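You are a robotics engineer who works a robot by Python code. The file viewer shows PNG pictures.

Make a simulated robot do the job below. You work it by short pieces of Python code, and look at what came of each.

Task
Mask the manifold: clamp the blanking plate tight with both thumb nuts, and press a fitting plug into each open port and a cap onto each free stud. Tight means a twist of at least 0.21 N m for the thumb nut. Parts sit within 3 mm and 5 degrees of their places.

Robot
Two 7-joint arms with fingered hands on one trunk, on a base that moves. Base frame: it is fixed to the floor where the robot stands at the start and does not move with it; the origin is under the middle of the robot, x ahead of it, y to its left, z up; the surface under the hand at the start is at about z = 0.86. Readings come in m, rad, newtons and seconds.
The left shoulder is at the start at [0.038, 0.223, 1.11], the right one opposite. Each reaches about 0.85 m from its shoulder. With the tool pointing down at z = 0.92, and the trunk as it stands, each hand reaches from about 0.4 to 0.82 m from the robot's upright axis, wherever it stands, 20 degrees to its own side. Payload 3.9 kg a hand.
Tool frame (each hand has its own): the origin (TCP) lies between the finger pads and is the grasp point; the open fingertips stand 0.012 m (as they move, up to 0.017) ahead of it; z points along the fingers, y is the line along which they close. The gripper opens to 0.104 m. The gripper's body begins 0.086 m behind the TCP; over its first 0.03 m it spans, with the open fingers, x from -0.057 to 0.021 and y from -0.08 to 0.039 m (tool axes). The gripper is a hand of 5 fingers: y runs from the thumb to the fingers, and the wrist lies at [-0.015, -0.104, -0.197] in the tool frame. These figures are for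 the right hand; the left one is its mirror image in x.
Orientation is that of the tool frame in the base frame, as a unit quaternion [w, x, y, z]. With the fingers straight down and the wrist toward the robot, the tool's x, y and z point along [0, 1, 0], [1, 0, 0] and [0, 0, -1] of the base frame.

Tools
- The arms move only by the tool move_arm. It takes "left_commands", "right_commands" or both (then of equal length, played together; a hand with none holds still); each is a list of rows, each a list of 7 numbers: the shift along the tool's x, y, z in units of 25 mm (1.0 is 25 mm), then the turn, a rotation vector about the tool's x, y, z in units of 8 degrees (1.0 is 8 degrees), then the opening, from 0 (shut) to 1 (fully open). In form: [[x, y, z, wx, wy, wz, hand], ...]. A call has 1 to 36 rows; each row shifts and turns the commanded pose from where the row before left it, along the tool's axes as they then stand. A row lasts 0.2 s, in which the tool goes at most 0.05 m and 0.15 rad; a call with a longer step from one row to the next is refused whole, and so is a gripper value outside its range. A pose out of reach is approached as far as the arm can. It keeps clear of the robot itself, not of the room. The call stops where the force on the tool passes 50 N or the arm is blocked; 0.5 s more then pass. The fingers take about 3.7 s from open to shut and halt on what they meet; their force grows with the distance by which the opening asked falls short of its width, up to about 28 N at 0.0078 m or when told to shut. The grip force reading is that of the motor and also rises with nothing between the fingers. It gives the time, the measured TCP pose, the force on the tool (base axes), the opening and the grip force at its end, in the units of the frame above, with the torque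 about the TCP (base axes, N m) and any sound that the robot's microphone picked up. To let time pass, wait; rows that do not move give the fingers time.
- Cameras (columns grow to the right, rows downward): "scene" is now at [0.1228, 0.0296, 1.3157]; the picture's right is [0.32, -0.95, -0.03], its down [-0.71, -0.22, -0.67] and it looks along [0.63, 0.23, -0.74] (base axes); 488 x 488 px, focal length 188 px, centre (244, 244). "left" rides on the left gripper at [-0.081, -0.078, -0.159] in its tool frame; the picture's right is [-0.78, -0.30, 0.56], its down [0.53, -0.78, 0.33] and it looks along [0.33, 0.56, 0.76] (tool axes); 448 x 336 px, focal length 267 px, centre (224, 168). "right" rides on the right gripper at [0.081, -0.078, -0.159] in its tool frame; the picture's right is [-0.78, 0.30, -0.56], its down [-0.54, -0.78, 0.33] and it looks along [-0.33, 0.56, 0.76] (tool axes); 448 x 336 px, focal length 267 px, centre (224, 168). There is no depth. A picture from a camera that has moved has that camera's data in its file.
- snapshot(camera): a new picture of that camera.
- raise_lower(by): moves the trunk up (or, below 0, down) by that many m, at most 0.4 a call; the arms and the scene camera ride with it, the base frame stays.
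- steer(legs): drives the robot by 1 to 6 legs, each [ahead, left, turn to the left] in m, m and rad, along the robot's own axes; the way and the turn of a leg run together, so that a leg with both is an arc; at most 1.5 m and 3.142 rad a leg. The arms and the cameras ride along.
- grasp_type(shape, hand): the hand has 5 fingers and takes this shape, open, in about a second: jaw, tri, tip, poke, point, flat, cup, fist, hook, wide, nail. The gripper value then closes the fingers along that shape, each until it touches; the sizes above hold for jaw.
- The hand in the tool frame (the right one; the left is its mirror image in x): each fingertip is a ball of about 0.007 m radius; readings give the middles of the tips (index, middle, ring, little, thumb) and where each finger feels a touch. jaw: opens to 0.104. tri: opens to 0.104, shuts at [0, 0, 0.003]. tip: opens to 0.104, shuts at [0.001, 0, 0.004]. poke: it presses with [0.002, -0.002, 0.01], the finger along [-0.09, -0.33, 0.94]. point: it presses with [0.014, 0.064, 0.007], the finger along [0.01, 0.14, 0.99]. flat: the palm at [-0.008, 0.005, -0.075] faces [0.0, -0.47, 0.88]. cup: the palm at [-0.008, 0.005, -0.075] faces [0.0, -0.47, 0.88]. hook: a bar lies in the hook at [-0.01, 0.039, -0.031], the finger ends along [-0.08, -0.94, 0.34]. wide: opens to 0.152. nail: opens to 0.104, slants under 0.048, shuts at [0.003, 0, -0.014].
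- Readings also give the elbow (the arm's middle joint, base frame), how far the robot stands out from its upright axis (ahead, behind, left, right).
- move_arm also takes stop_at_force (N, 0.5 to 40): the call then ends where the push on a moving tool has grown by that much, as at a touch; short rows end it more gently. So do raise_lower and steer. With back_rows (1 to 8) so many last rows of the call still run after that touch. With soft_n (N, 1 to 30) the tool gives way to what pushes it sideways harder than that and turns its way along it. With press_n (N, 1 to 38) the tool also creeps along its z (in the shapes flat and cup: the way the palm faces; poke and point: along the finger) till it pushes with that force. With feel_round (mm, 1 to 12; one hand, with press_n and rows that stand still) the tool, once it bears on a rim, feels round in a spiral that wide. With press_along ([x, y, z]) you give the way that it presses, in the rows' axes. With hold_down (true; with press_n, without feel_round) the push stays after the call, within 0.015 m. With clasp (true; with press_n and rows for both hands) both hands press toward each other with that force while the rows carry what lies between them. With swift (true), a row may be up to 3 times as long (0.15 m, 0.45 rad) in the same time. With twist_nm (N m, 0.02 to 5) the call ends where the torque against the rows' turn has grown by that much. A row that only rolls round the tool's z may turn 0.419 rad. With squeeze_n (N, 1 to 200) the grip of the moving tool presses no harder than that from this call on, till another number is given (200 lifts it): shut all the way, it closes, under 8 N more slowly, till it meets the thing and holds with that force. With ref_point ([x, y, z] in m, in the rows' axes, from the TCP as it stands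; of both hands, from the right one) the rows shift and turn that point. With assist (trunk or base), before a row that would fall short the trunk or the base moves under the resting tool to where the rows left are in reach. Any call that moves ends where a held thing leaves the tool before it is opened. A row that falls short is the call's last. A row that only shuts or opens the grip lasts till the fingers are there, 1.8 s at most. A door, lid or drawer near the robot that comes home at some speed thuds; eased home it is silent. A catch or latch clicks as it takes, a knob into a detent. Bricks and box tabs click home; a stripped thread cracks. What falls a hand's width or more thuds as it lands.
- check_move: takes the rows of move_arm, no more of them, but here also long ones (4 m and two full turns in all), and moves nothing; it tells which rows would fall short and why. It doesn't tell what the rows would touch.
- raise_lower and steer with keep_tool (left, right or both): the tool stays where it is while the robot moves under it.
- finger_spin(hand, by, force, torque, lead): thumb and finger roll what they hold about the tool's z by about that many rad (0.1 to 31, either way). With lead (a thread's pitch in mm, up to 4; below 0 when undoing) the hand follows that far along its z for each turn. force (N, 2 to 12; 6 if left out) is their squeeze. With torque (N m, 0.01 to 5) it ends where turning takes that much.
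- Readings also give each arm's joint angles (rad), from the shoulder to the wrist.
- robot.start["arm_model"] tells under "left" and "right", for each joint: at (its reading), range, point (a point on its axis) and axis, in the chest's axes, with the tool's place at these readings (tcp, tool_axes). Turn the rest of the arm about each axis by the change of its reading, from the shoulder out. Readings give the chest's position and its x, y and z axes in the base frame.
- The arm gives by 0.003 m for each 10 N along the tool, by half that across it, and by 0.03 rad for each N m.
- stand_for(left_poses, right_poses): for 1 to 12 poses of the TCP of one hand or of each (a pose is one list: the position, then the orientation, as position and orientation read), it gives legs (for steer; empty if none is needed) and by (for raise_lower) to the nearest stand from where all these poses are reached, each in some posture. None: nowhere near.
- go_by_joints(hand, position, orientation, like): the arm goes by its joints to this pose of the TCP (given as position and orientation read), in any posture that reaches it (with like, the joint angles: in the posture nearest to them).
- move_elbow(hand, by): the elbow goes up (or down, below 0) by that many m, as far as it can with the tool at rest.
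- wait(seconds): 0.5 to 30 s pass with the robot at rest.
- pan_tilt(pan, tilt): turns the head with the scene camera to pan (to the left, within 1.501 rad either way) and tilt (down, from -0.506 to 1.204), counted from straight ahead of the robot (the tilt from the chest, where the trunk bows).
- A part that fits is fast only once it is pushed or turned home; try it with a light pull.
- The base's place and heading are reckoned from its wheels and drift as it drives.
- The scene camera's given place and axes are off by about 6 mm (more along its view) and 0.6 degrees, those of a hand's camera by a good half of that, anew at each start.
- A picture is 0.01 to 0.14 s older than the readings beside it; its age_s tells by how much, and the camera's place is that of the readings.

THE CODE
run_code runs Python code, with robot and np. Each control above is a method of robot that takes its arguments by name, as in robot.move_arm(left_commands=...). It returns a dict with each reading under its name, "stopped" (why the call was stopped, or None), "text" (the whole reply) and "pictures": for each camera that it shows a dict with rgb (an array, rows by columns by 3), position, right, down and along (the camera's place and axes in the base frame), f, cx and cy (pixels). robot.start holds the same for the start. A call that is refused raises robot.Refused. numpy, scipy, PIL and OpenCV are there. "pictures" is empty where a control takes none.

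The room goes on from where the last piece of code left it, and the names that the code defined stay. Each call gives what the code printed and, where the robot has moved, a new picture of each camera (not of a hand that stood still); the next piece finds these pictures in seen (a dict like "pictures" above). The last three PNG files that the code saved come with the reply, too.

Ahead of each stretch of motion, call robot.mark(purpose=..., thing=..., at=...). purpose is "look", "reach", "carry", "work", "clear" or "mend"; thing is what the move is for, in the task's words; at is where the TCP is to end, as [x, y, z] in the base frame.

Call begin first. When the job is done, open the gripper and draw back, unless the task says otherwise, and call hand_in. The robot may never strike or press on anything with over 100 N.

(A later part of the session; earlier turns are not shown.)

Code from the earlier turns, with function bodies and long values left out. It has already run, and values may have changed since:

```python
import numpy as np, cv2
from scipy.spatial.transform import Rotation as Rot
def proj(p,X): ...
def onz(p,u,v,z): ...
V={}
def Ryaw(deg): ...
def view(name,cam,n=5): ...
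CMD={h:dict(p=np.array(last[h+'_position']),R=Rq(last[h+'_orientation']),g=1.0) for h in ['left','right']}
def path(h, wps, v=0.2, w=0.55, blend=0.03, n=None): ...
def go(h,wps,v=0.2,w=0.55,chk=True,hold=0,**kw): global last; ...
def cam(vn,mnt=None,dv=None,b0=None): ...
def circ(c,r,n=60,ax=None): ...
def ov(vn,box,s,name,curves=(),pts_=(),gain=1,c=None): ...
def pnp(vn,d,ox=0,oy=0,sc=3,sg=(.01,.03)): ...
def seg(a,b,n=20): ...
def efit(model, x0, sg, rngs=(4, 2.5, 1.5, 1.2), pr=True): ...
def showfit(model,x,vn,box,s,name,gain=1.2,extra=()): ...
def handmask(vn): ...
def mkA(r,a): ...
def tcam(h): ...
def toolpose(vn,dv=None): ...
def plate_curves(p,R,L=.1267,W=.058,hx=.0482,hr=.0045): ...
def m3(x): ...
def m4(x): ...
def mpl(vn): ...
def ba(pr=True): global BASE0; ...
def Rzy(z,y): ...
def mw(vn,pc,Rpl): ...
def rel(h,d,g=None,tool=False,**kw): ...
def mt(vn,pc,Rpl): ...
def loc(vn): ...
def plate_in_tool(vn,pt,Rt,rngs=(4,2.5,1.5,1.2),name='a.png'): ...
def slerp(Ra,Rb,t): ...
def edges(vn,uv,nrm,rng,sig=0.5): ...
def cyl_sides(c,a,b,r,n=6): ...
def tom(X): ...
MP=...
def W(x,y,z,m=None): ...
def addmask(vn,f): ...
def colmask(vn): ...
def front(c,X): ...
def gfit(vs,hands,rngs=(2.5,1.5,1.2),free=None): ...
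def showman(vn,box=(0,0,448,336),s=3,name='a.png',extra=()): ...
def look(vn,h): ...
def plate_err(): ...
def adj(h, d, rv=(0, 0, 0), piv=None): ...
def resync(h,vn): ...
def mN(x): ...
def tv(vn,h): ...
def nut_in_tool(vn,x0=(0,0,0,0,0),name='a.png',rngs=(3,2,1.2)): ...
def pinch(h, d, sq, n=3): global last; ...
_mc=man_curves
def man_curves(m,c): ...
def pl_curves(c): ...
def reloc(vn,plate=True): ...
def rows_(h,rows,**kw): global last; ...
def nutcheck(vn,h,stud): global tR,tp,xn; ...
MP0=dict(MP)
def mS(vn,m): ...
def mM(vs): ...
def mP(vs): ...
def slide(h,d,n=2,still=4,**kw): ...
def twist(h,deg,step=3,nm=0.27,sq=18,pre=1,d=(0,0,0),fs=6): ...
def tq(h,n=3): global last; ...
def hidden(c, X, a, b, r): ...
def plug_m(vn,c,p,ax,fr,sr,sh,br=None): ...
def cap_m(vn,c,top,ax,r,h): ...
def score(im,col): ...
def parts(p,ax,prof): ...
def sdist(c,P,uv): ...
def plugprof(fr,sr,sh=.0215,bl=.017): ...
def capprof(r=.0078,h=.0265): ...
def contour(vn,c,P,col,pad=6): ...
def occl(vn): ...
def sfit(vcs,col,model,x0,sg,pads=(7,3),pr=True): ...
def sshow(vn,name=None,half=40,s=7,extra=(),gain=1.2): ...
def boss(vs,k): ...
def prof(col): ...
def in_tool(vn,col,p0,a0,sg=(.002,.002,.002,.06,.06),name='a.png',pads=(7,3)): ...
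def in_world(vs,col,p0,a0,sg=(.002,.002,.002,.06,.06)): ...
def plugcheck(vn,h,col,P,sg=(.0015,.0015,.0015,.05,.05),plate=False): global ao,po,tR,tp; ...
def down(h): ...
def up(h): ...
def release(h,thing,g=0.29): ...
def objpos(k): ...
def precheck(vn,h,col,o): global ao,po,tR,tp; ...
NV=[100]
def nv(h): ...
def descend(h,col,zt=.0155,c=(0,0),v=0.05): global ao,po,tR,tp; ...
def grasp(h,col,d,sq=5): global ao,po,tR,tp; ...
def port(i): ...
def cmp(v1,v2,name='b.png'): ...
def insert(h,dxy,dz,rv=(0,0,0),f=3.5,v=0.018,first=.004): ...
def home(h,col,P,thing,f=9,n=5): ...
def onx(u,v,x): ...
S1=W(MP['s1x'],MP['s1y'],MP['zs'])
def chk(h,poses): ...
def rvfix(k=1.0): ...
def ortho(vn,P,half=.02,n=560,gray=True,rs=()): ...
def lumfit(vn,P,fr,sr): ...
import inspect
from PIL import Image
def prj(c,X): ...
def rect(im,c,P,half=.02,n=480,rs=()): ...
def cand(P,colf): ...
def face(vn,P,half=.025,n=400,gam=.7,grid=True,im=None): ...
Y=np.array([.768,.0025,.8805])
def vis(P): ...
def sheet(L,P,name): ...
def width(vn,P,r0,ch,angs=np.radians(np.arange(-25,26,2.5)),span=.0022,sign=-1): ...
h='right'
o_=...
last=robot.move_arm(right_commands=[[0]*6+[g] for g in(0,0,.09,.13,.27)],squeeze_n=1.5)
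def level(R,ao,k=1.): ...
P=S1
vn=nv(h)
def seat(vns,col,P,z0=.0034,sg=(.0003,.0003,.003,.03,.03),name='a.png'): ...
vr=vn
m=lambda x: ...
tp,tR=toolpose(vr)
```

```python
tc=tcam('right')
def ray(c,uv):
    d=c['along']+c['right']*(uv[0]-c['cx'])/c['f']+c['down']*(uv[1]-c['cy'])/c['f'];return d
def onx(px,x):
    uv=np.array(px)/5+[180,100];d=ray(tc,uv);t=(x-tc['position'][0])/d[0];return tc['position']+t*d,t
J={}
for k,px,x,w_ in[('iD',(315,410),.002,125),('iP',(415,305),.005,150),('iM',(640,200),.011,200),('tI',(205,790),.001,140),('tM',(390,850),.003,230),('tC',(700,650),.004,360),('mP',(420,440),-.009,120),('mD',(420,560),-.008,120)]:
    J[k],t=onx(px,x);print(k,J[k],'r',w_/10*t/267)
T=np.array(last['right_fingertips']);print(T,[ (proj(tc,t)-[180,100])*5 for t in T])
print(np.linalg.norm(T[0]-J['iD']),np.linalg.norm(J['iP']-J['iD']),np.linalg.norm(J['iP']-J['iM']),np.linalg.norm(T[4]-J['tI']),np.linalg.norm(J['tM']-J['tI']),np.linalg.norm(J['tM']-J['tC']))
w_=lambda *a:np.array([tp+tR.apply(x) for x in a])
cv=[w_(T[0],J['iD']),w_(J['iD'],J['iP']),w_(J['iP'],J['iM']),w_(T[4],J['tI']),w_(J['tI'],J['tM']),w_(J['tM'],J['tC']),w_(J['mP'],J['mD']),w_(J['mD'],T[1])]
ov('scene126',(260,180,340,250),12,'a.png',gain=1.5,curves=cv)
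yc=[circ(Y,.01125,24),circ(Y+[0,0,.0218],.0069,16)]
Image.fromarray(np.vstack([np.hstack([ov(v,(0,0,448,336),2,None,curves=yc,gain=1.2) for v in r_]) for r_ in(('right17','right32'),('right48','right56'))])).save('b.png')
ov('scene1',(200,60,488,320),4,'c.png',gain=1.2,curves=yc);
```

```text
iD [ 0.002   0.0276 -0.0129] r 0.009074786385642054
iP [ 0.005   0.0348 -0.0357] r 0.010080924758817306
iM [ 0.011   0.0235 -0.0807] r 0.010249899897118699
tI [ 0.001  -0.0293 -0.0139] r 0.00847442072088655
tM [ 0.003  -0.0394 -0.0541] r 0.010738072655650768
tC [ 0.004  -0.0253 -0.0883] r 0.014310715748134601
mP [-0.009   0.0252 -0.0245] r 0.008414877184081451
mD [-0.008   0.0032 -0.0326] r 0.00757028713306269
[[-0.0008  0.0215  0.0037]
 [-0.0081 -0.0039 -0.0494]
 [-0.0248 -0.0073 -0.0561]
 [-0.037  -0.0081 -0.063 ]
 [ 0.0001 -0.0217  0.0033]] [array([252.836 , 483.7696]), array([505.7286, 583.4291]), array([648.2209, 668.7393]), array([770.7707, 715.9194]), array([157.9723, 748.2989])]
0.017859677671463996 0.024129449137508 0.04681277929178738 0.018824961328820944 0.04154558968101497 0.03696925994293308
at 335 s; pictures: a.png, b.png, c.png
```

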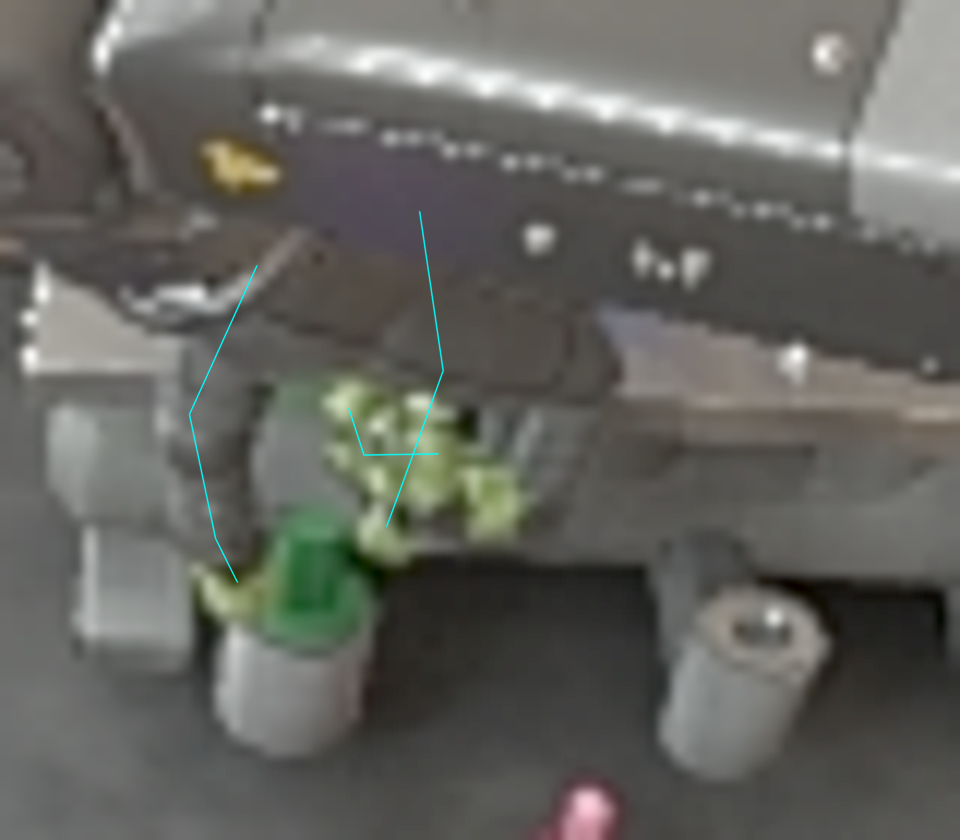

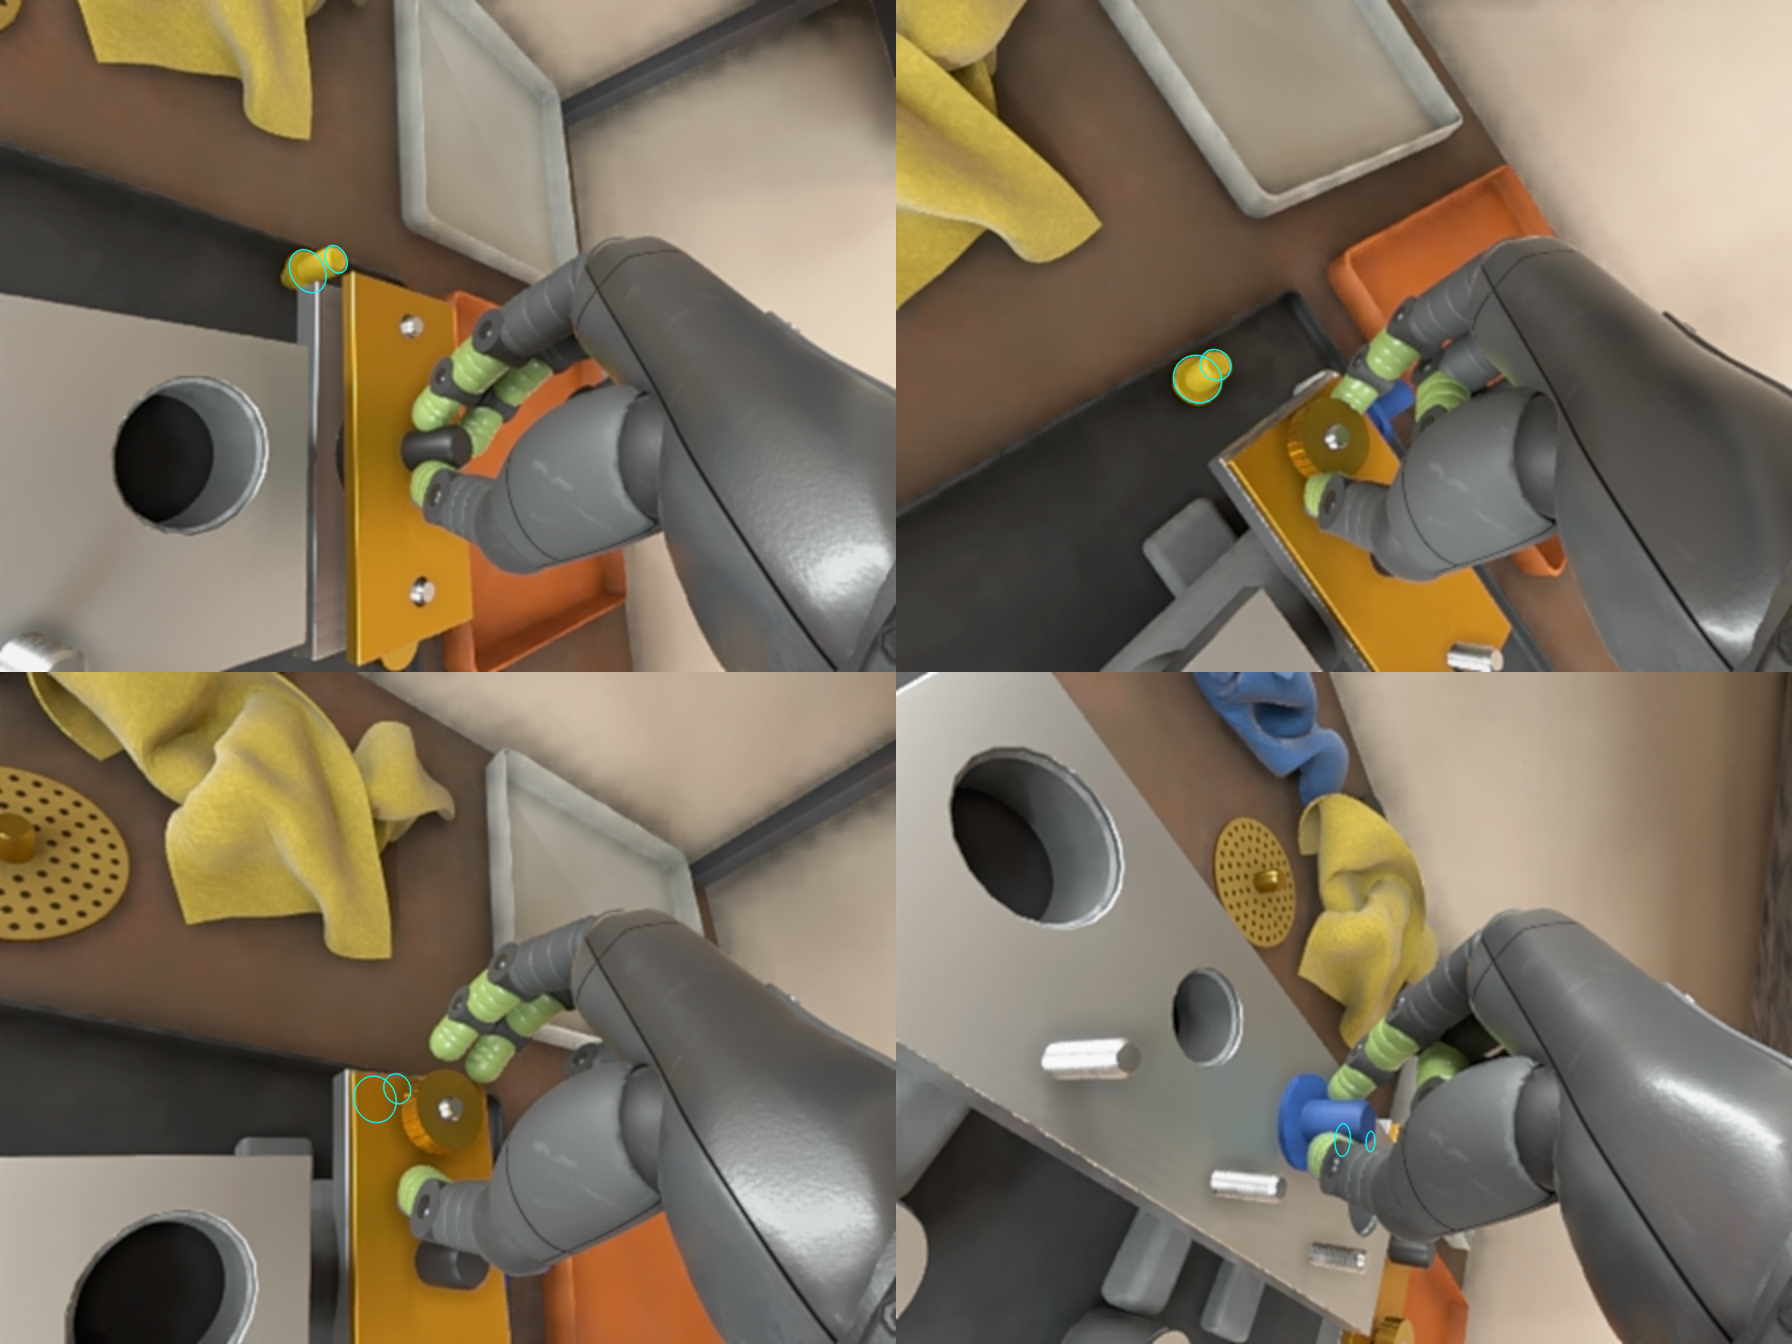

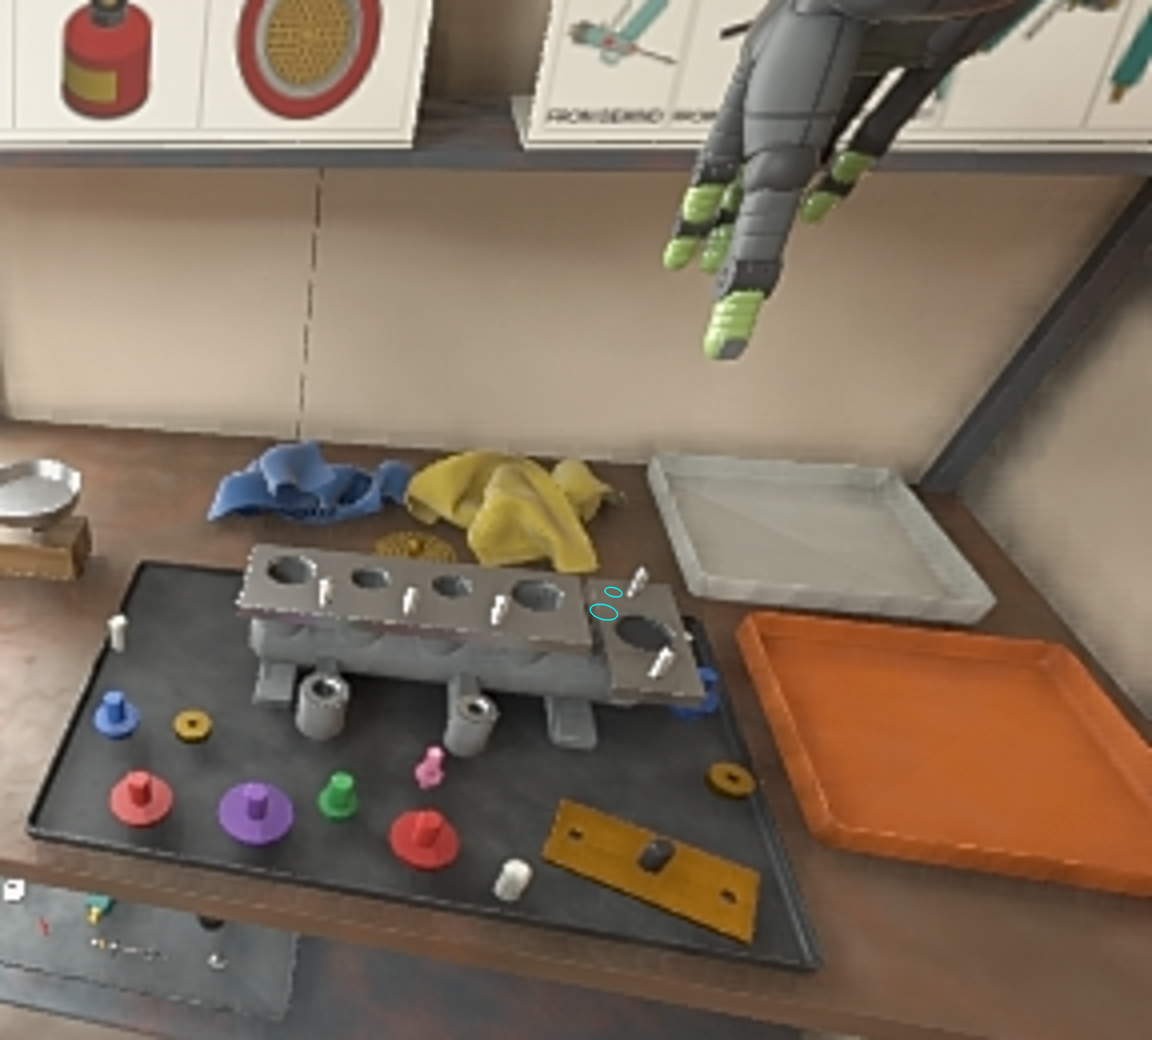

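```python
def handS(g=.27,h='right'):
    k=(g-.27)*.104/2
    ch=[[(-.0005,.0215+k,.0037,.0075),(.002,.0276+.8*k,-.013,.009),(.005,.035+.5*k,-.036,.010),(.011,.0235,-.081,.012)],
        [(0,-.0217-k,.0033,.008),(.001,-.029-.8*k,-.014,.0095),(.003,-.039-.4*k,-.054,.012),(.004,-.025,-.088,.016)],
        [(-.008,.028,-.078,.011),(-.009,.025,-.027,.010),(-.008,.003,-.033,.009),(-.008,-.004,-.049,.008)],
        [(-.028,.024,-.08,.011),(-.027,.022,-.033,.010),(-.025,0,-.04,.009),(-.025,-.007,-.056,.008)],
        [(-.047,.018,-.085,.011),(-.044,.018,-.044,.010),(-.04,0,-.048,.009),(-.037,-.008,-.063,.008)],
        [(-.045,.015,-.09,.014),(-.04,-.055,-.125,.02)],[(.008,.02,-.088,.014),(.002,-.055,-.125,.02)],[(-.018,-.06,-.13,.035),(-.015,-.104,-.197,.05)],[(.081,-.078,-.159,.025),(.09,-.09,-.175,.025)]]
    S=np.concatenate([np.linspace(c_[i],c_[i+1],7) for c_ in ch for i in range(len(c_)-1)])
    if h=='left': S[:,0]*=-1
    return S
def tom(X):
    d=X-[MP['x'],MP['y'],0];c_,s_=np.cos(MP['th']),np.sin(MP['th']);return np.stack([c_*d[...,0]+s_*d[...,1],-s_*d[...,0]+c_*d[...,1],d[...,2]],-1)
def dbox(X,lo,hi):
    q=np.maximum(np.array(lo)-X,X-np.array(hi));return np.linalg.norm(np.maximum(q,0),axis=-1)+np.minimum(q.max(-1),0)
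def dcyl(X,c_,r,z0,z1):
    q=np.stack([np.linalg.norm(X[...,:2]-c_[:2],axis=-1)-r,np.maximum(z0-X[...,2],X[...,2]-z1)],-1);return np.linalg.norm(np.maximum(q,0),axis=-1)+np.minimum(q.max(-1),0)
def stud(i): return W(MP['tx'],MP['t%d'%i],MP['zts'])
def env(X,skip=()):
    M=tom(X);D={'flange':dbox(M,[-.0655,-.0305,.916],[.0655,.0305,.9395]),'nut':np.minimum(dcyl(M,np.array([.0483,0]),.0145,.93,.957),dcyl(M,np.array([-.0483,0]),.0145,.93,.957)),'knob':dcyl(M,np.zeros(2),.008,.93,.965),
     'body':np.minimum(dbox(M,[MP['xF'],MP['yR'],.94],[MP['xB'],MP['yL'],MP['zt']]),dbox(M,[-.03,-.028,.86],[.03,.32,.93])),'tray':X[...,2]-.874,'bins':np.minimum(dbox(X,[.5,-.5,.8],[.8,-.115,.895]),dbox(X,[.81,-.5,.8],[1.1,-.06,.895]))}
    for i in(1,2,3,4): D['plug%d'%i]=dcyl(X,port(i),.008,.95,.983)
    for i in(1,2,3): D['stud%d'%i]=dcyl(X,stud(i),.004,.95,.9783);D['cap%d'%i]=dcyl(X,objpos('cap%d'%i),.008,.86,.8912)
    D['grn']=dcyl(X,S1,.008,.9,.941)
    return {k:v for k,v in D.items() if k not in skip}
def clear(p,R,g=.27,h='right',skip=()):
    S=handS(g,h);D=env(p+R.apply(S[:,:3]),skip);m={k:(v-S[:,3]).min() for k,v in D.items()};k=min(m,key=m.get);return m[k],k,int((D[k]-S[:,3]).argmin())//7
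def Rl(yaw,ly,lx): return Ryaw(yaw)*Rot.from_rotvec([np.radians(lx),0,0])*Rot.from_rotvec([0,np.radians(ly),0])
G=Y+[0,0,.013];res=[]
for yaw in range(-90,150,10):
    best=[]
    for ly in range(-60,66,5):
        for lx in(-15,-8,0,8,15):
            R=Rl(yaw,ly,lx);p=G-R.apply([0,0,.0035]);c1=clear(p,R,.24);c2=clear(p,R,.1);cm=min(c1,c2)
            wr=p+R.apply([-.015,-.104,-.197]);best.append((cm[0],yaw,ly,lx,cm[1:],wr));res.append(best[-1])
    ok=[b for b in best if b[0]>.003]
    if ok: b=min(ok,key=lambda b:b[5][0]);print(yaw,len(ok),'nearest: %.4f'%b[0],b[1:],' best %.4f'%max(x[0] for x in ok))
print(robot.start['arm_model']['right'])
```

```text
-90 6 nearest: 0.0031 (-90, -55, -8, ('flange', 9), array([0.9236, 0.1232, 1.0051]))  best 0.0072
-80 10 nearest: 0.0030 (-80, -50, -15, ('flange', 9), array([0.886 , 0.1622, 1.0022]))  best 0.0096
-70 14 nearest: 0.0046 (-70, -50, -15, ('flange', 9), array([0.8565, 0.1803, 1.0022]))  best 0.0096
-60 10 nearest: 0.0041 (-60, -50, -15, ('nut', 13), array([0.8243, 0.1929, 1.0022]))  best 0.0088
-50 3 nearest: 0.0030 (-50, -50, -8, ('flange', 4), array([0.7995, 0.1889, 1.018 ]))  best 0.0056
50 2 nearest: 0.0035 (50, 45, -15, ('flange', 4), array([ 0.7983, -0.1984,  0.9933]))  best 0.0038
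60 5 nearest: 0.0030 (60, 40, -15, ('flange', 4), array([ 0.8207, -0.1869,  1.0056]))  best 0.0062
70 6 nearest: 0.0037 (70, 40, -15, ('flange', 4), array([ 0.8528, -0.1749,  1.0056]))  best 0.0064
80 8 nearest: 0.0031 (80, 35, -15, ('flange', 4), array([ 0.8689, -0.1582,  1.0169]))  best 0.0064
90 13 nearest: 0.0033 (90, 30, -15, ('flange', 4), array([ 0.8812, -0.141 ,  1.0271]))  best 0.0076
100 16 nearest: 0.0036 (100, 35, 0, ('flange', 3), array([ 0.9114, -0.0778,  1.0491]))  best 0.0077
110 11 nearest: 0.0039 (110, 35, 15, ('flange', 1), array([ 0.9082, -0.0105,  1.0708]))  best 0.0067
120 2 nearest: 0.0034 (120, 45, 15, ('flange', 1), array([0.9332, 0.0211, 1.0471]))  best 0.0039
{'at': [2.00573, 0.34924, -1.16361, 1.33762, -1.92684, 1.78163, -2.2506], 'range': [[-1.15192, 2.96706], [-0.40143, 2.56563], [-2.56563, 2.56563], [0.03491, 2.51327], [-2.86234, 2.86234], [-2.00713, 2.00713], [-3.00197, 3.00197]], 'point': [[0.038, -0.1549, 0.0003], [0.0381, -0.2244, 0.0002], [0.1217, -0.2581, 0.0392], [0.3193, -0.3194, 0.1401], [0.3654, -0.2565, 0.2009], [0.4294, -0.1003, 0.3183], [0.4666, -0.1002, 0.2778]], 'axis': [[0.0001, -1.0, -0.0012], [0.4229, 0.0011, -0.9062], [0.8515, -0.3426, 0.397], [-0.5111, -0.3731, 0.7743], [0.3108, 0.7597, 0.5712], [-0.573, 0.6293, -0.5251], [0.6765, 0.0015, -0.7364]], 'slides': [False, False, False, False, False, False, False], 'tcp': [0.5525, -0.0849, 0.1322], 'tool_axes': [[-0.0004, 1.0, 0.0016], [0.9953, 0.0002, 0.0971], [0.0971, 0.0017, -0.9953]]}
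at 335 s; pictures: none, as the robot has not moved
```

```python
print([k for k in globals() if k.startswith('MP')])
for k in [k for k in globals() if k.startswith('MP')]:
    m_=globals()[k];print(k,m_['x'],m_['y'],np.degrees(m_['th']))
def pose7(p,R): q=R.as_quat();return [*p,q[3],*q[:3]]
for yaw,ly,lx in[(60,40,-15),(90,30,-15),(-40,0,0),(-30,0,0),(-20,0,0),(-20,0,-8),(-45,-10,0),(30,0,0),(50,0,0)]:
    R=Rl(yaw,ly,lx);p=G-R.apply([0,0,.0035]);print(yaw,ly,lx,chk(h,[(p+[0,0,.08],R),(p,R)]),'|',robot.stand_for(right_poses=[pose7(p,R)])['text'][:150].split('\n')[:3])
MPn=dict(MP)
def turned(deg,piv=(-.01,.29)):
    c_=W(*piv,0,MPn);q=Rot.from_euler('z',deg,degrees=True).apply(np.array([MPn['x'],MPn['y'],0])-c_)+c_
    return dict(MPn,x=q[0],y=q[1],th=MPn['th']+np.radians(deg))
sh=np.array(last['chest position'])+np.array([.038,-.2244,0])@np.array(last['chest axes']);print(sh)
for deg in(-5,-6,-7,-8,-9,-10):
    MP.update(turned(deg));out=[]
    for yaw in range(-60,70,10):
        for ly in range(-20,21,10):
            for lx in(-10,-5,0):
                R=Rl(yaw,ly,lx);p=G-R.apply([0,0,.0035]);c1=clear(p,R,.22);out.append((round(c1[0],4),yaw,ly,lx,round(np.linalg.norm(p+R.apply([-.015,-.104,-.197])-sh),3)))
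    print(deg,tom(Y),'pink gap',np.linalg.norm((W(MP['s2x'],MP['s2y'],0)-[.5298,.1205,0]))-.0242,[np.array(max(o_ for o_ in out if o_[4]<L_)) for L_ in(.62,.65,.68)])
MP.update(MPn)
```

```text
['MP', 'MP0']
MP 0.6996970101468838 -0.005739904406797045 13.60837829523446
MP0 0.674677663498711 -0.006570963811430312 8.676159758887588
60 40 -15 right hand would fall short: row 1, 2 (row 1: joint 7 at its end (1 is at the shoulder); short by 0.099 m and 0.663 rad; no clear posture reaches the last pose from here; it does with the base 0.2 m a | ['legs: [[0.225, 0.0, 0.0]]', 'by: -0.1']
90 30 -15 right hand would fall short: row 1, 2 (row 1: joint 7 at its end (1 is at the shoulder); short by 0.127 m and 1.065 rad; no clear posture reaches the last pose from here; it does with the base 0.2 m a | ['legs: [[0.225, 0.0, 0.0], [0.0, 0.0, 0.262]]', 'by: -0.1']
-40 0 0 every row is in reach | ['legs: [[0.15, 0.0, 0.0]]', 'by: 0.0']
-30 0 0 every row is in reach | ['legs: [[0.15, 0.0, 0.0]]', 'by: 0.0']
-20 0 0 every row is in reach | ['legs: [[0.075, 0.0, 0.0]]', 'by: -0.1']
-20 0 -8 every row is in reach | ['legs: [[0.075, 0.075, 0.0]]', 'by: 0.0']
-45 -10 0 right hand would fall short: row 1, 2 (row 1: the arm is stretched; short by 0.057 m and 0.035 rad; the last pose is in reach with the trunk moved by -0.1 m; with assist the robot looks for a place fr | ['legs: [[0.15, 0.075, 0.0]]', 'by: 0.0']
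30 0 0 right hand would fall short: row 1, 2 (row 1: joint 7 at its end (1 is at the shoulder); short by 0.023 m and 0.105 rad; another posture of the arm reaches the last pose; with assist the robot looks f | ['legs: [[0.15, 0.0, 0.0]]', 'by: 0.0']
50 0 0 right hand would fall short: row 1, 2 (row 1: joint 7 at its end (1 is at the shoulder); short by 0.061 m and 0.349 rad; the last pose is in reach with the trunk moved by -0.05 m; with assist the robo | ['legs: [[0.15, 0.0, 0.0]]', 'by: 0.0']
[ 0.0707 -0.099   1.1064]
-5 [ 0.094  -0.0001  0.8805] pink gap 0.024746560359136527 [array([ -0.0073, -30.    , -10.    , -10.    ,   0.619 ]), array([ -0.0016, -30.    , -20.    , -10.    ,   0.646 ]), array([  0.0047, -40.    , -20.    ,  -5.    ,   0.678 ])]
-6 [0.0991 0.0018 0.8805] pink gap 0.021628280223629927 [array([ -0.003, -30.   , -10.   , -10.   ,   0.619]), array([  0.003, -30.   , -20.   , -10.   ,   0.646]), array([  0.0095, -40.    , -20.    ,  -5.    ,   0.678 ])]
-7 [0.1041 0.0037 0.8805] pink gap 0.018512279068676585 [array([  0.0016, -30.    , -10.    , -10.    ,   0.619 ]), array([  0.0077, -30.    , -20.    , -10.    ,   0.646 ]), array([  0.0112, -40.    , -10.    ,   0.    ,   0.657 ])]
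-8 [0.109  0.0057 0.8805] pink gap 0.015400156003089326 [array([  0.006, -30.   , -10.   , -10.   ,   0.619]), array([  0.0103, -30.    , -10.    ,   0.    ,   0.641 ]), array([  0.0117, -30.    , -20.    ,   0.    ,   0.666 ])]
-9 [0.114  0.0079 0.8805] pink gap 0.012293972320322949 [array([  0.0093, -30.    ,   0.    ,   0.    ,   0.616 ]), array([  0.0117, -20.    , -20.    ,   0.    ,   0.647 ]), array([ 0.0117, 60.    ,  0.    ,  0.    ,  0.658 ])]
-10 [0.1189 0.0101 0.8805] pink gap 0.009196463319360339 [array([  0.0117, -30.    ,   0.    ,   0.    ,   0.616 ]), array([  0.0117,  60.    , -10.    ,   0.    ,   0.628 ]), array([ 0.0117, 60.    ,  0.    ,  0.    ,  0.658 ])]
at 335 s; pictures: scene
```

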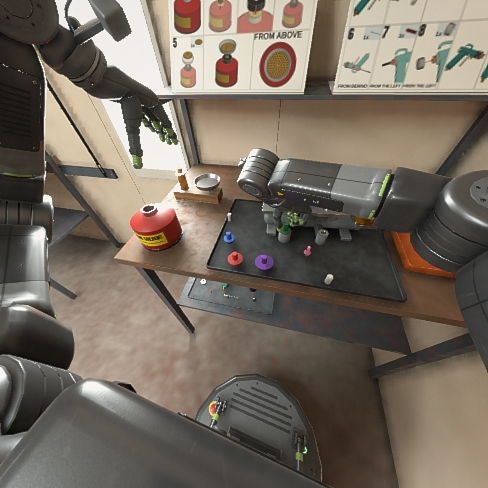

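```python
resync(h,vr)
Rh=Ryaw(-10);cpt=W(MP['xB']+.0095+.009,.069,.9575);ph=cpt-Rh.apply([.001,-.030,-.018]);print(ph,tom(ph),clear(ph,Rh))
p0=CMD[h]['p'].copy()
wps=[(np.r_[p0[:2],.985],None,None),(np.r_[p0[:2]+.15*(ph-p0)[:2],1.018],Ryaw(-37),None),(np.r_[p0[:2]+.88*(ph-p0)[:2],1.018],Ryaw(-14),None),(ph+[.002,0,.045],Rh,None),(ph,None,None)]
def sweep(h,wps,skip=(),**kw):
    rows,end=path(h,wps,**kw);p,R=CMD[h]['p'].copy(),CMD[h]['R'];out=[]
    for r_ in rows:
        for _ in range(2):
            p=p+R.apply(np.array(r_[:3])*.0125) if _==0 else p+R0.apply(np.array(r_[:3])*.0125);R0=R if _==0 else R0;R=R*Rot.from_rotvec(np.radians(4)*np.array(r_[3:6]))
            c_=clear(p,R,max(r_[6],.1),h,skip);out.append('%.0f %s'%(1e3*c_[0],c_[1]))
    print(len(rows),out)
sweep(h,wps,v=.18)
robot.mark(purpose="mend",thing="manifold (slid over the yellow plug)",at=list(ph))
assert clear(ph,Rh)[0]>.005
go(h,wps,v=.18,hold=1)
vn=nv(h);tp,tR=tv(vn,h);print(tp,clear(tp,tR))
ov(vn,(0,0,448,336),3,'a.png',curves=yc+_mc(MP,cam(vn))[:8],gain=1.3);
```

```text
[0.7622 0.0671 0.9395] [0.0779 0.0561 0.9395] (np.float64(0.008305765978829132), 'body', 4)
12 ['5 grn', '5 grn', '13 grn', '21 body', '26 body', '27 stud2', '23 stud2', '28 stud2', '30 stud2', '25 plug3', '24 plug3', '27 plug3', '24 plug3', '25 plug3', '32 plug3', '31 plug4', '30 plug4', '34 plug4', '30 body', '24 body', '17 body', '11 body', '10 body', '8 body']
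right t 337.8 stop None p [0.7634, 0.0677, 0.9382] cmd [0.7622 0.0671 0.9395] yaw -10.1 z [ 0.  0. -1.] 
  F [0.0, -0.3, 0.1] T [0.0, 0.04, -0.02] w 0.0272 ff 0.1 q [1.751, 0.077, -1.662, 0.653, -1.948, 1.148, -2.239] el [0.4013, -0.0891, 1.1295] 
  tips [[-0.0008, 0.0215, 0.0037], [-0.0086, -0.0041, -0.0476], [-0.0257, -0.0075, -0.0549], [-0.0361, -0.0084, -0.0629], [0.0001, -0.0217, 0.0033]]
  * right joints allow a turn about the tool's z of [0.349, -0.524]
[0.7623 0.0685 0.939 ] (np.float64(0.008668597233244535), 'body', 4)
at 338 s; pictures: scene, right, a.png
```

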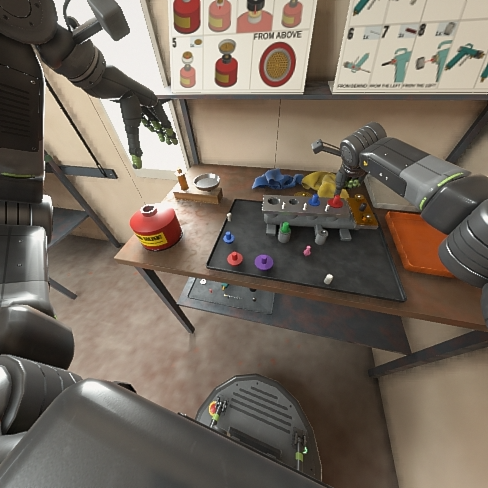

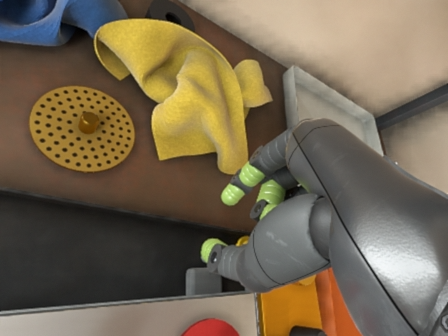

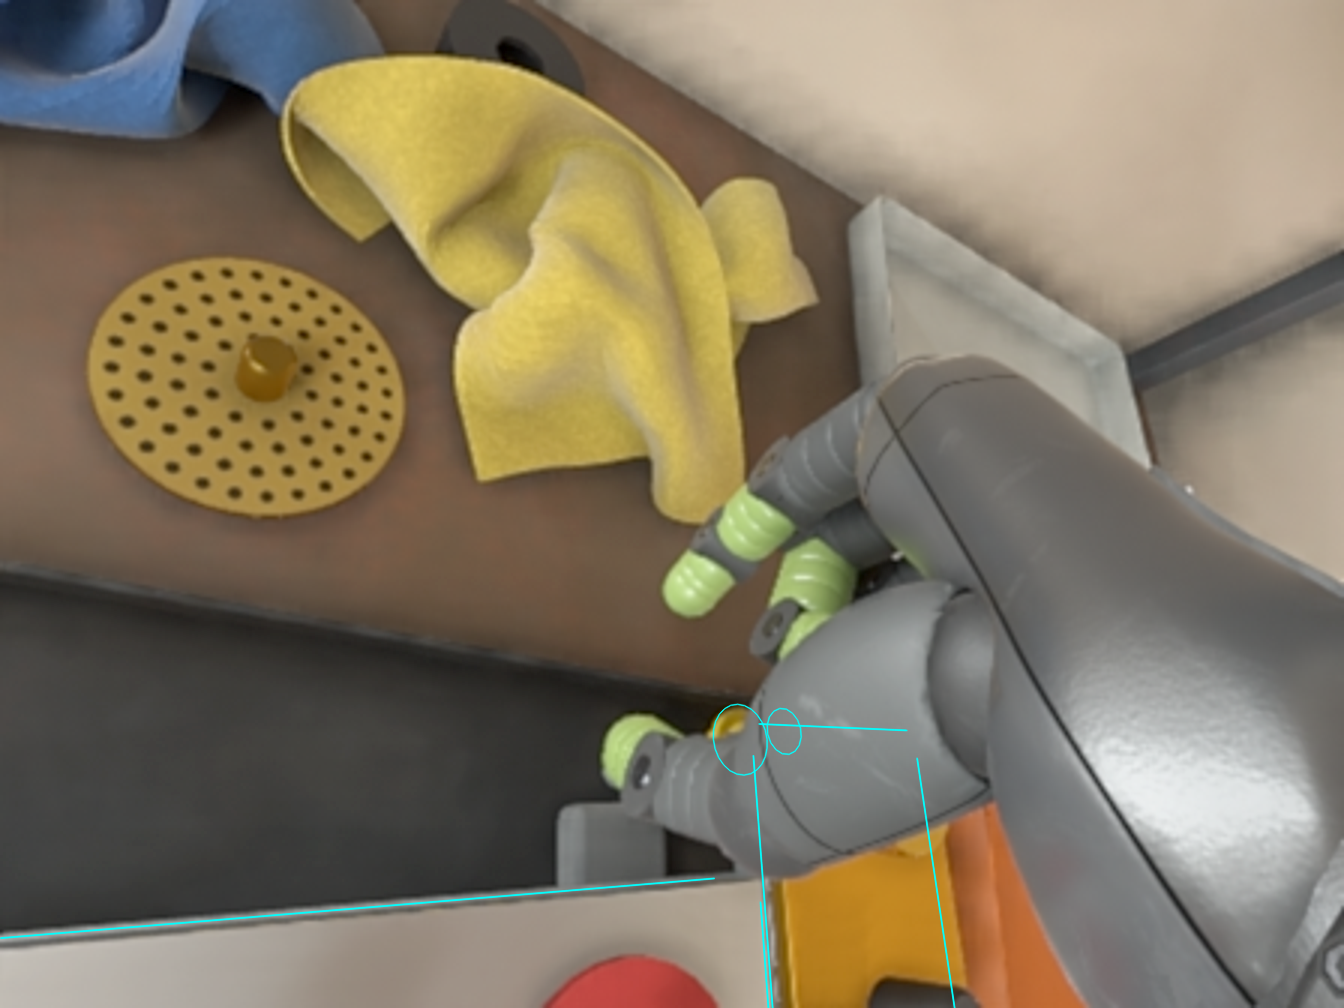

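```python
dirn=-np.array([np.cos(np.radians(9)),np.sin(np.radians(9)),0])
robot.mark(purpose="mend",thing="manifold (slid over the yellow plug)",at=list(CMD[h]['p']+.045*dirn))
rel(h,.033*dirn,v=.022,stop_at_force=25,squeeze_n=200)
vn=nv(h);tp,tR=tv(vn,h);view('scene128','scene');print(tp)
ov(vn,(0,0,448,336),3,'a.png',curves=yc+_mc(turned(-5),cam(vn))[:13],gain=1.3)
ov('scene128',(240,170,400,290),8,'b.png',curves=_mc(turned(-5),cam('scene128'))[:17],gain=1.3);
```

```text
right t 340.1 stop None p [0.7339, 0.0592, 0.9399] cmd [0.7296 0.0619 0.9395] yaw -10.7 z [-0.002 -0.001 -1.   ] 
  F [15.4, -0.6, -0.8] T [0.0, 0.24, 0.01] w 0.0258 ff 0.1 q [1.784, 0.218, -1.686, 0.958, -1.986, 1.211, -2.07] el [0.3955, -0.1354, 1.14] 
  tips [[-0.0008, 0.0215, 0.0037], [-0.0086, -0.0041, -0.0476], [-0.0257, -0.0075, -0.0549], [-0.0361, -0.0084, -0.0629], [-0.0013, -0.0206, 0.0028]]
  * right_touch [None, None, None, None, [-0.004, -0.0385, -0.017]]
  * right joints allow a turn about the tool's z of [0.698, -0.698]
[0.7337 0.0607 0.9392]
at 341 s; pictures: scene, right, a.png, b.png
```

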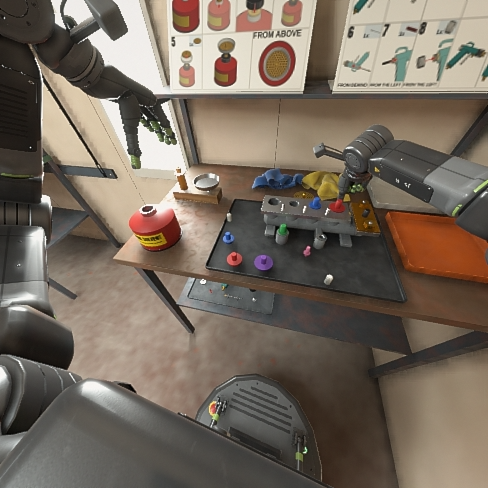

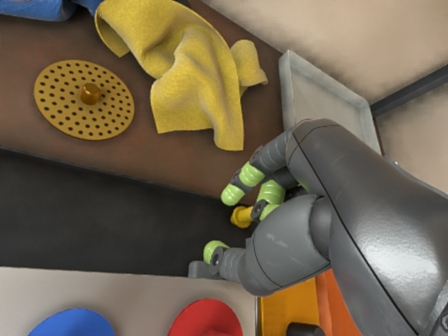

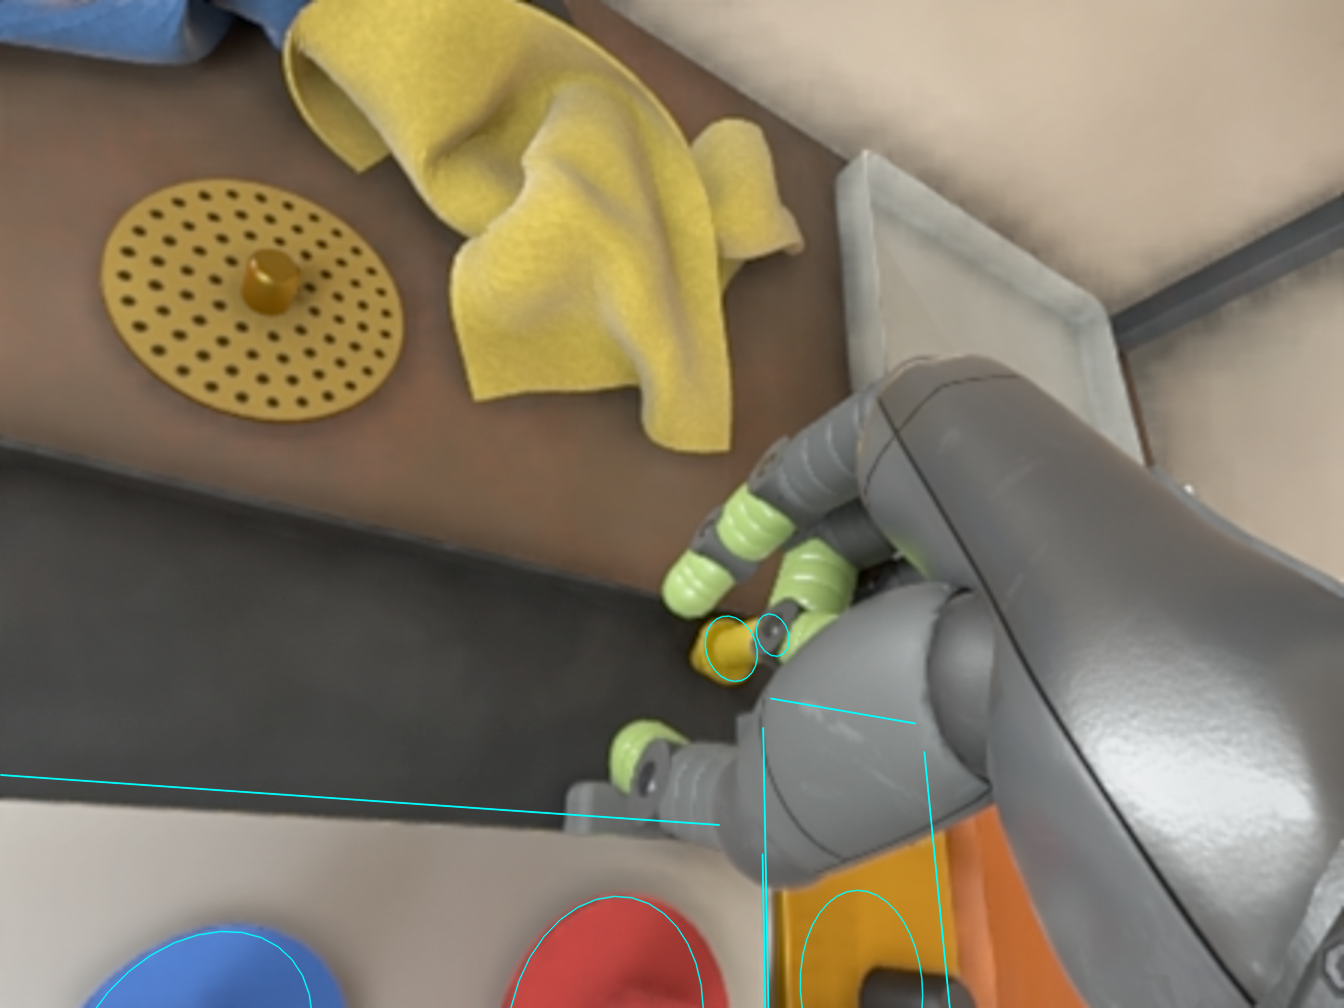

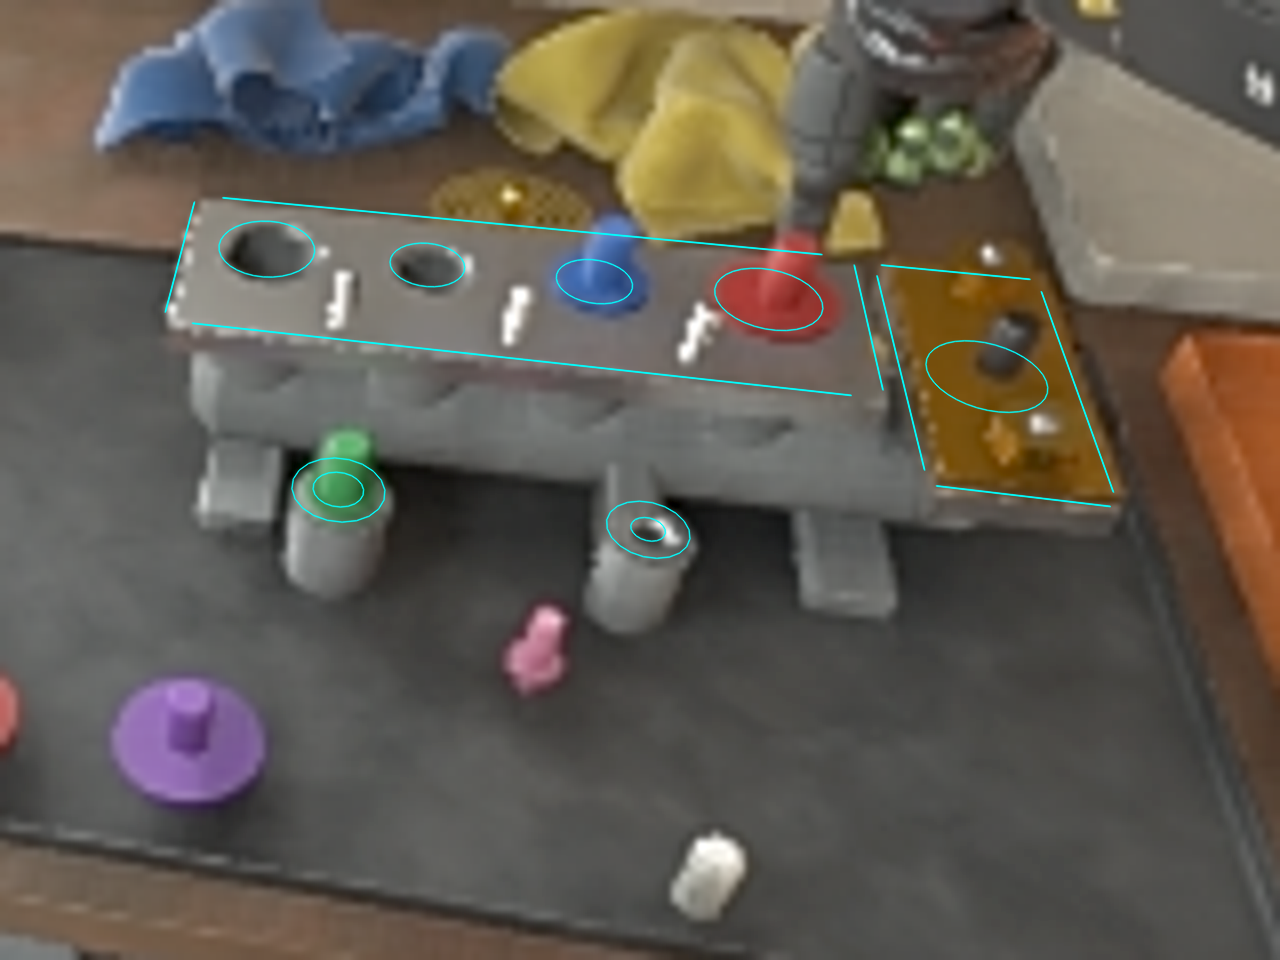

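```python
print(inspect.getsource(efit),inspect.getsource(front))
def fitman(vns,m0,idx=None,rngs=(8,4,2,1.2),sg=(.005,.005,.03)):
    for v in vns:
        if V[v]['cam']=='right': handmask(v)
    idx=list(range(4,8))+[9,10,13,14,15,16] if idx is None else idx
    def m(x):
        mm=dict(m0,x=x[0],y=x[1],th=x[2]);out=[]
        for v in vns:
            c=cam(v);C=_mc(mm,c);out+=[(v,c,C[i],front(c,C[i])) for i in idx]
        return out
    x=efit(m,np.array([m0['x'],m0['y'],m0['th']]),list(sg),rngs=rngs);return dict(m0,x=x[0],y=x[1],th=x[2])
c=cam(vn)
A_=onz(c,(10/3,801/3),MP['zt']);B_=onz(c,(660/3,838/3),MP['zt']);C_=onz(c,(768/3,980/3),MP['zt'])
u_=(A_-B_)/np.linalg.norm(A_-B_);th=np.arctan2(u_[1],u_[0])-np.pi/2;cor=B_+u_*((C_-B_)@u_)
o_=cor-Rot.from_euler('z',th).apply([MP['xB'],MP['yR'],0]);M1=dict(MPn,x=o_[0],y=o_[1],th=th);print(o_,np.degrees(th))
M1=fitman([vn],M1,idx=[4,5],rngs=(2,1.2));print(M1['x'],M1['y'],np.degrees(M1['th']))
ov('scene128',(240,170,400,290),8,'b.png',curves=_mc(M1,cam('scene128'))[:17],gain=1.3);
for k in(1,1.4,1.5,1.6,1.7):
    MP.update({a_:MPn[a_]+k*(M1[a_]-MPn[a_]) for a_ in('x','y','th')});out=[]
    for yaw in range(-60,10,5):
        for ly in range(-20,11,5):
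            for lx in(-10,-5,0,5):
                R=Rl(yaw,ly,lx);p=G-R.apply([0,0,.0035]);c1=clear(p,R,.22);out.append((round(c1[0],4),yaw,ly,lx,round(np.linalg.norm(p+R.apply([-.015,-.104,-.197])-sh),3)))
    print(k,tom(Y),'pink gap %.4f'%(np.linalg.norm((W(MP['s2x'],MP['s2y'],0)-[.5298,.1205,0]))-.0242),[np.array(max(o_ for o_ in out if o_[4]<L_)) for L_ in(.62,.632)],W(0,.15,0)-W(0,.15,0,MP0))
MP.update(M1)
```

```text
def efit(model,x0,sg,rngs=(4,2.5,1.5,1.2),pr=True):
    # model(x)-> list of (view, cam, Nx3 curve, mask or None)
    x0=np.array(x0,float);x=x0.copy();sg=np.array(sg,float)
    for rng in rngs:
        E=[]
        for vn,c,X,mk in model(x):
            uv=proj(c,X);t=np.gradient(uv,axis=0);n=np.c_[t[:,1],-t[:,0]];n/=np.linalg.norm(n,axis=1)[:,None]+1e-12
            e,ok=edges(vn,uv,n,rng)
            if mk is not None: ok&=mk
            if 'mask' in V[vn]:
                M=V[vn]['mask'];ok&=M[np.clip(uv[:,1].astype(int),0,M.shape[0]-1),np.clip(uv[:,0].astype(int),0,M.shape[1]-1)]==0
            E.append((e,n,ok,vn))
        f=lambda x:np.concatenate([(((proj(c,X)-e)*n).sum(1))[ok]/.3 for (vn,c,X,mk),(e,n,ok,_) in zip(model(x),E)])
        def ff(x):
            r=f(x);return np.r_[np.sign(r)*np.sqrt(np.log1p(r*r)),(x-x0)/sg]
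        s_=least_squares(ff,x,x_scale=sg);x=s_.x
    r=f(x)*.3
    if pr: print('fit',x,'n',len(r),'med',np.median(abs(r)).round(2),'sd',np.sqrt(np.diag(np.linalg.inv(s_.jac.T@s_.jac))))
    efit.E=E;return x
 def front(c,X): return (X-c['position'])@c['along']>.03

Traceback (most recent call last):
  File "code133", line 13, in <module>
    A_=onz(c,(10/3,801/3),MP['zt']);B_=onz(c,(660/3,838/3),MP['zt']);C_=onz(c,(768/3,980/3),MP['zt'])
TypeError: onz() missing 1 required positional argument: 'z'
at 341 s; pictures: none, as the robot has not moved
```

```python
def oz(c,uv,z): d=ray(c,uv);return c['position']+d*(z-c['position'][2])/d[2]
A_=oz(c,(10/3,801/3),MP['zt']);B_=oz(c,(660/3,838/3),MP['zt']);C_=oz(c,(768/3,980/3),MP['zt'])
u_=(A_-B_)/np.linalg.norm(A_-B_);th=np.arctan2(u_[1],u_[0])-np.pi/2;cor=B_+u_*((C_-B_)@u_)
o_=cor-Rot.from_euler('z',th).apply([MP['xB'],MP['yR'],0]);M1=dict(MPn,x=o_[0],y=o_[1],th=th);print(o_,np.degrees(th))
M1=fitman([vn],M1,idx=[4,5],rngs=(2,1.2));print(M1['x'],M1['y'],np.degrees(M1['th']))
ov('scene128',(240,170,400,290),8,'b.png',curves=_mc(M1,cam('scene128'))[:17],gain=1.3);
for k in(1,1.4,1.5,1.6,1.7):
    MP.update({a_:MPn[a_]+k*(M1[a_]-MPn[a_]) for a_ in('x','y','th')});out=[]
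    for yaw in range(-60,10,5):
        for ly in range(-20,11,5):
            for lx in(-10,-5,0,5):
                R=Rl(yaw,ly,lx);p=G-R.apply([0,0,.0035]);c1=clear(p,R,.22);out.append((round(c1[0],4),yaw,ly,lx,round(np.linalg.norm(p+R.apply([-.015,-.104,-.197])-sh),3)))
    print(k,tom(Y),'pink gap %.4f'%(np.linalg.norm((W(MP['s2x'],MP['s2y'],0)-[.5298,.1205,0]))-.0242),[np.array(max(o_ for o_ in out if o_[4]<L_)) for L_ in(.62,.632)],W(0,.15,0)-W(0,.15,0,MP0))
MP.update(M1)
```

```text
[ 0.6722 -0.0127  0.9575] 8.614681325717866
fit [ 0.6722 -0.0128  0.1496] n 13 med 0.13 sd [0.0003 0.0002 0.0023]
0.6721851394098225 -0.012785919210376468 8.573523804789511
1 [0.097  0.0008 0.8805] pink gap 0.0231 [array([ -0.0042, -30.    ,   5.    ,   5.    ,   0.618 ]), array([ -0.0018, -30.    ,   0.    ,   5.    ,   0.629 ])] [-0.0022 -0.0062  0.    ]
1.4 [0.1082 0.0058 0.8805] pink gap 0.0169 [array([  0.0063, -30.    ,   5.    ,   5.    ,   0.618 ]), array([  0.0086, -30.    ,   0.    ,   5.    ,   0.629 ])] [-0.008  -0.0083  0.    ]
1.5 [0.1109 0.0071 0.8805] pink gap 0.0155 [array([  0.0089, -30.    ,   5.    ,   5.    ,   0.618 ]), array([  0.0102, -30.    ,   0.    ,   5.    ,   0.629 ])] [-0.0094 -0.0089  0.    ]
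1.6 [0.1137 0.0086 0.8805] pink gap 0.0140 [array([  0.0101, -30.    ,   5.    ,   5.    ,   0.618 ]), array([  0.0117, -30.    ,  -5.    ,   0.    ,   0.628 ])] [-0.0109 -0.0094  0.    ]
1.7 [0.1164 0.01   0.8805] pink gap 0.0127 [array([  0.0117, -30.    ,   0.    ,   0.    ,   0.616 ]), array([  0.0117, -15.    , -15.    ,   0.    ,   0.629 ])] [-0.0123 -0.01    0.    ]
at 341 s; pictures: b.png
```

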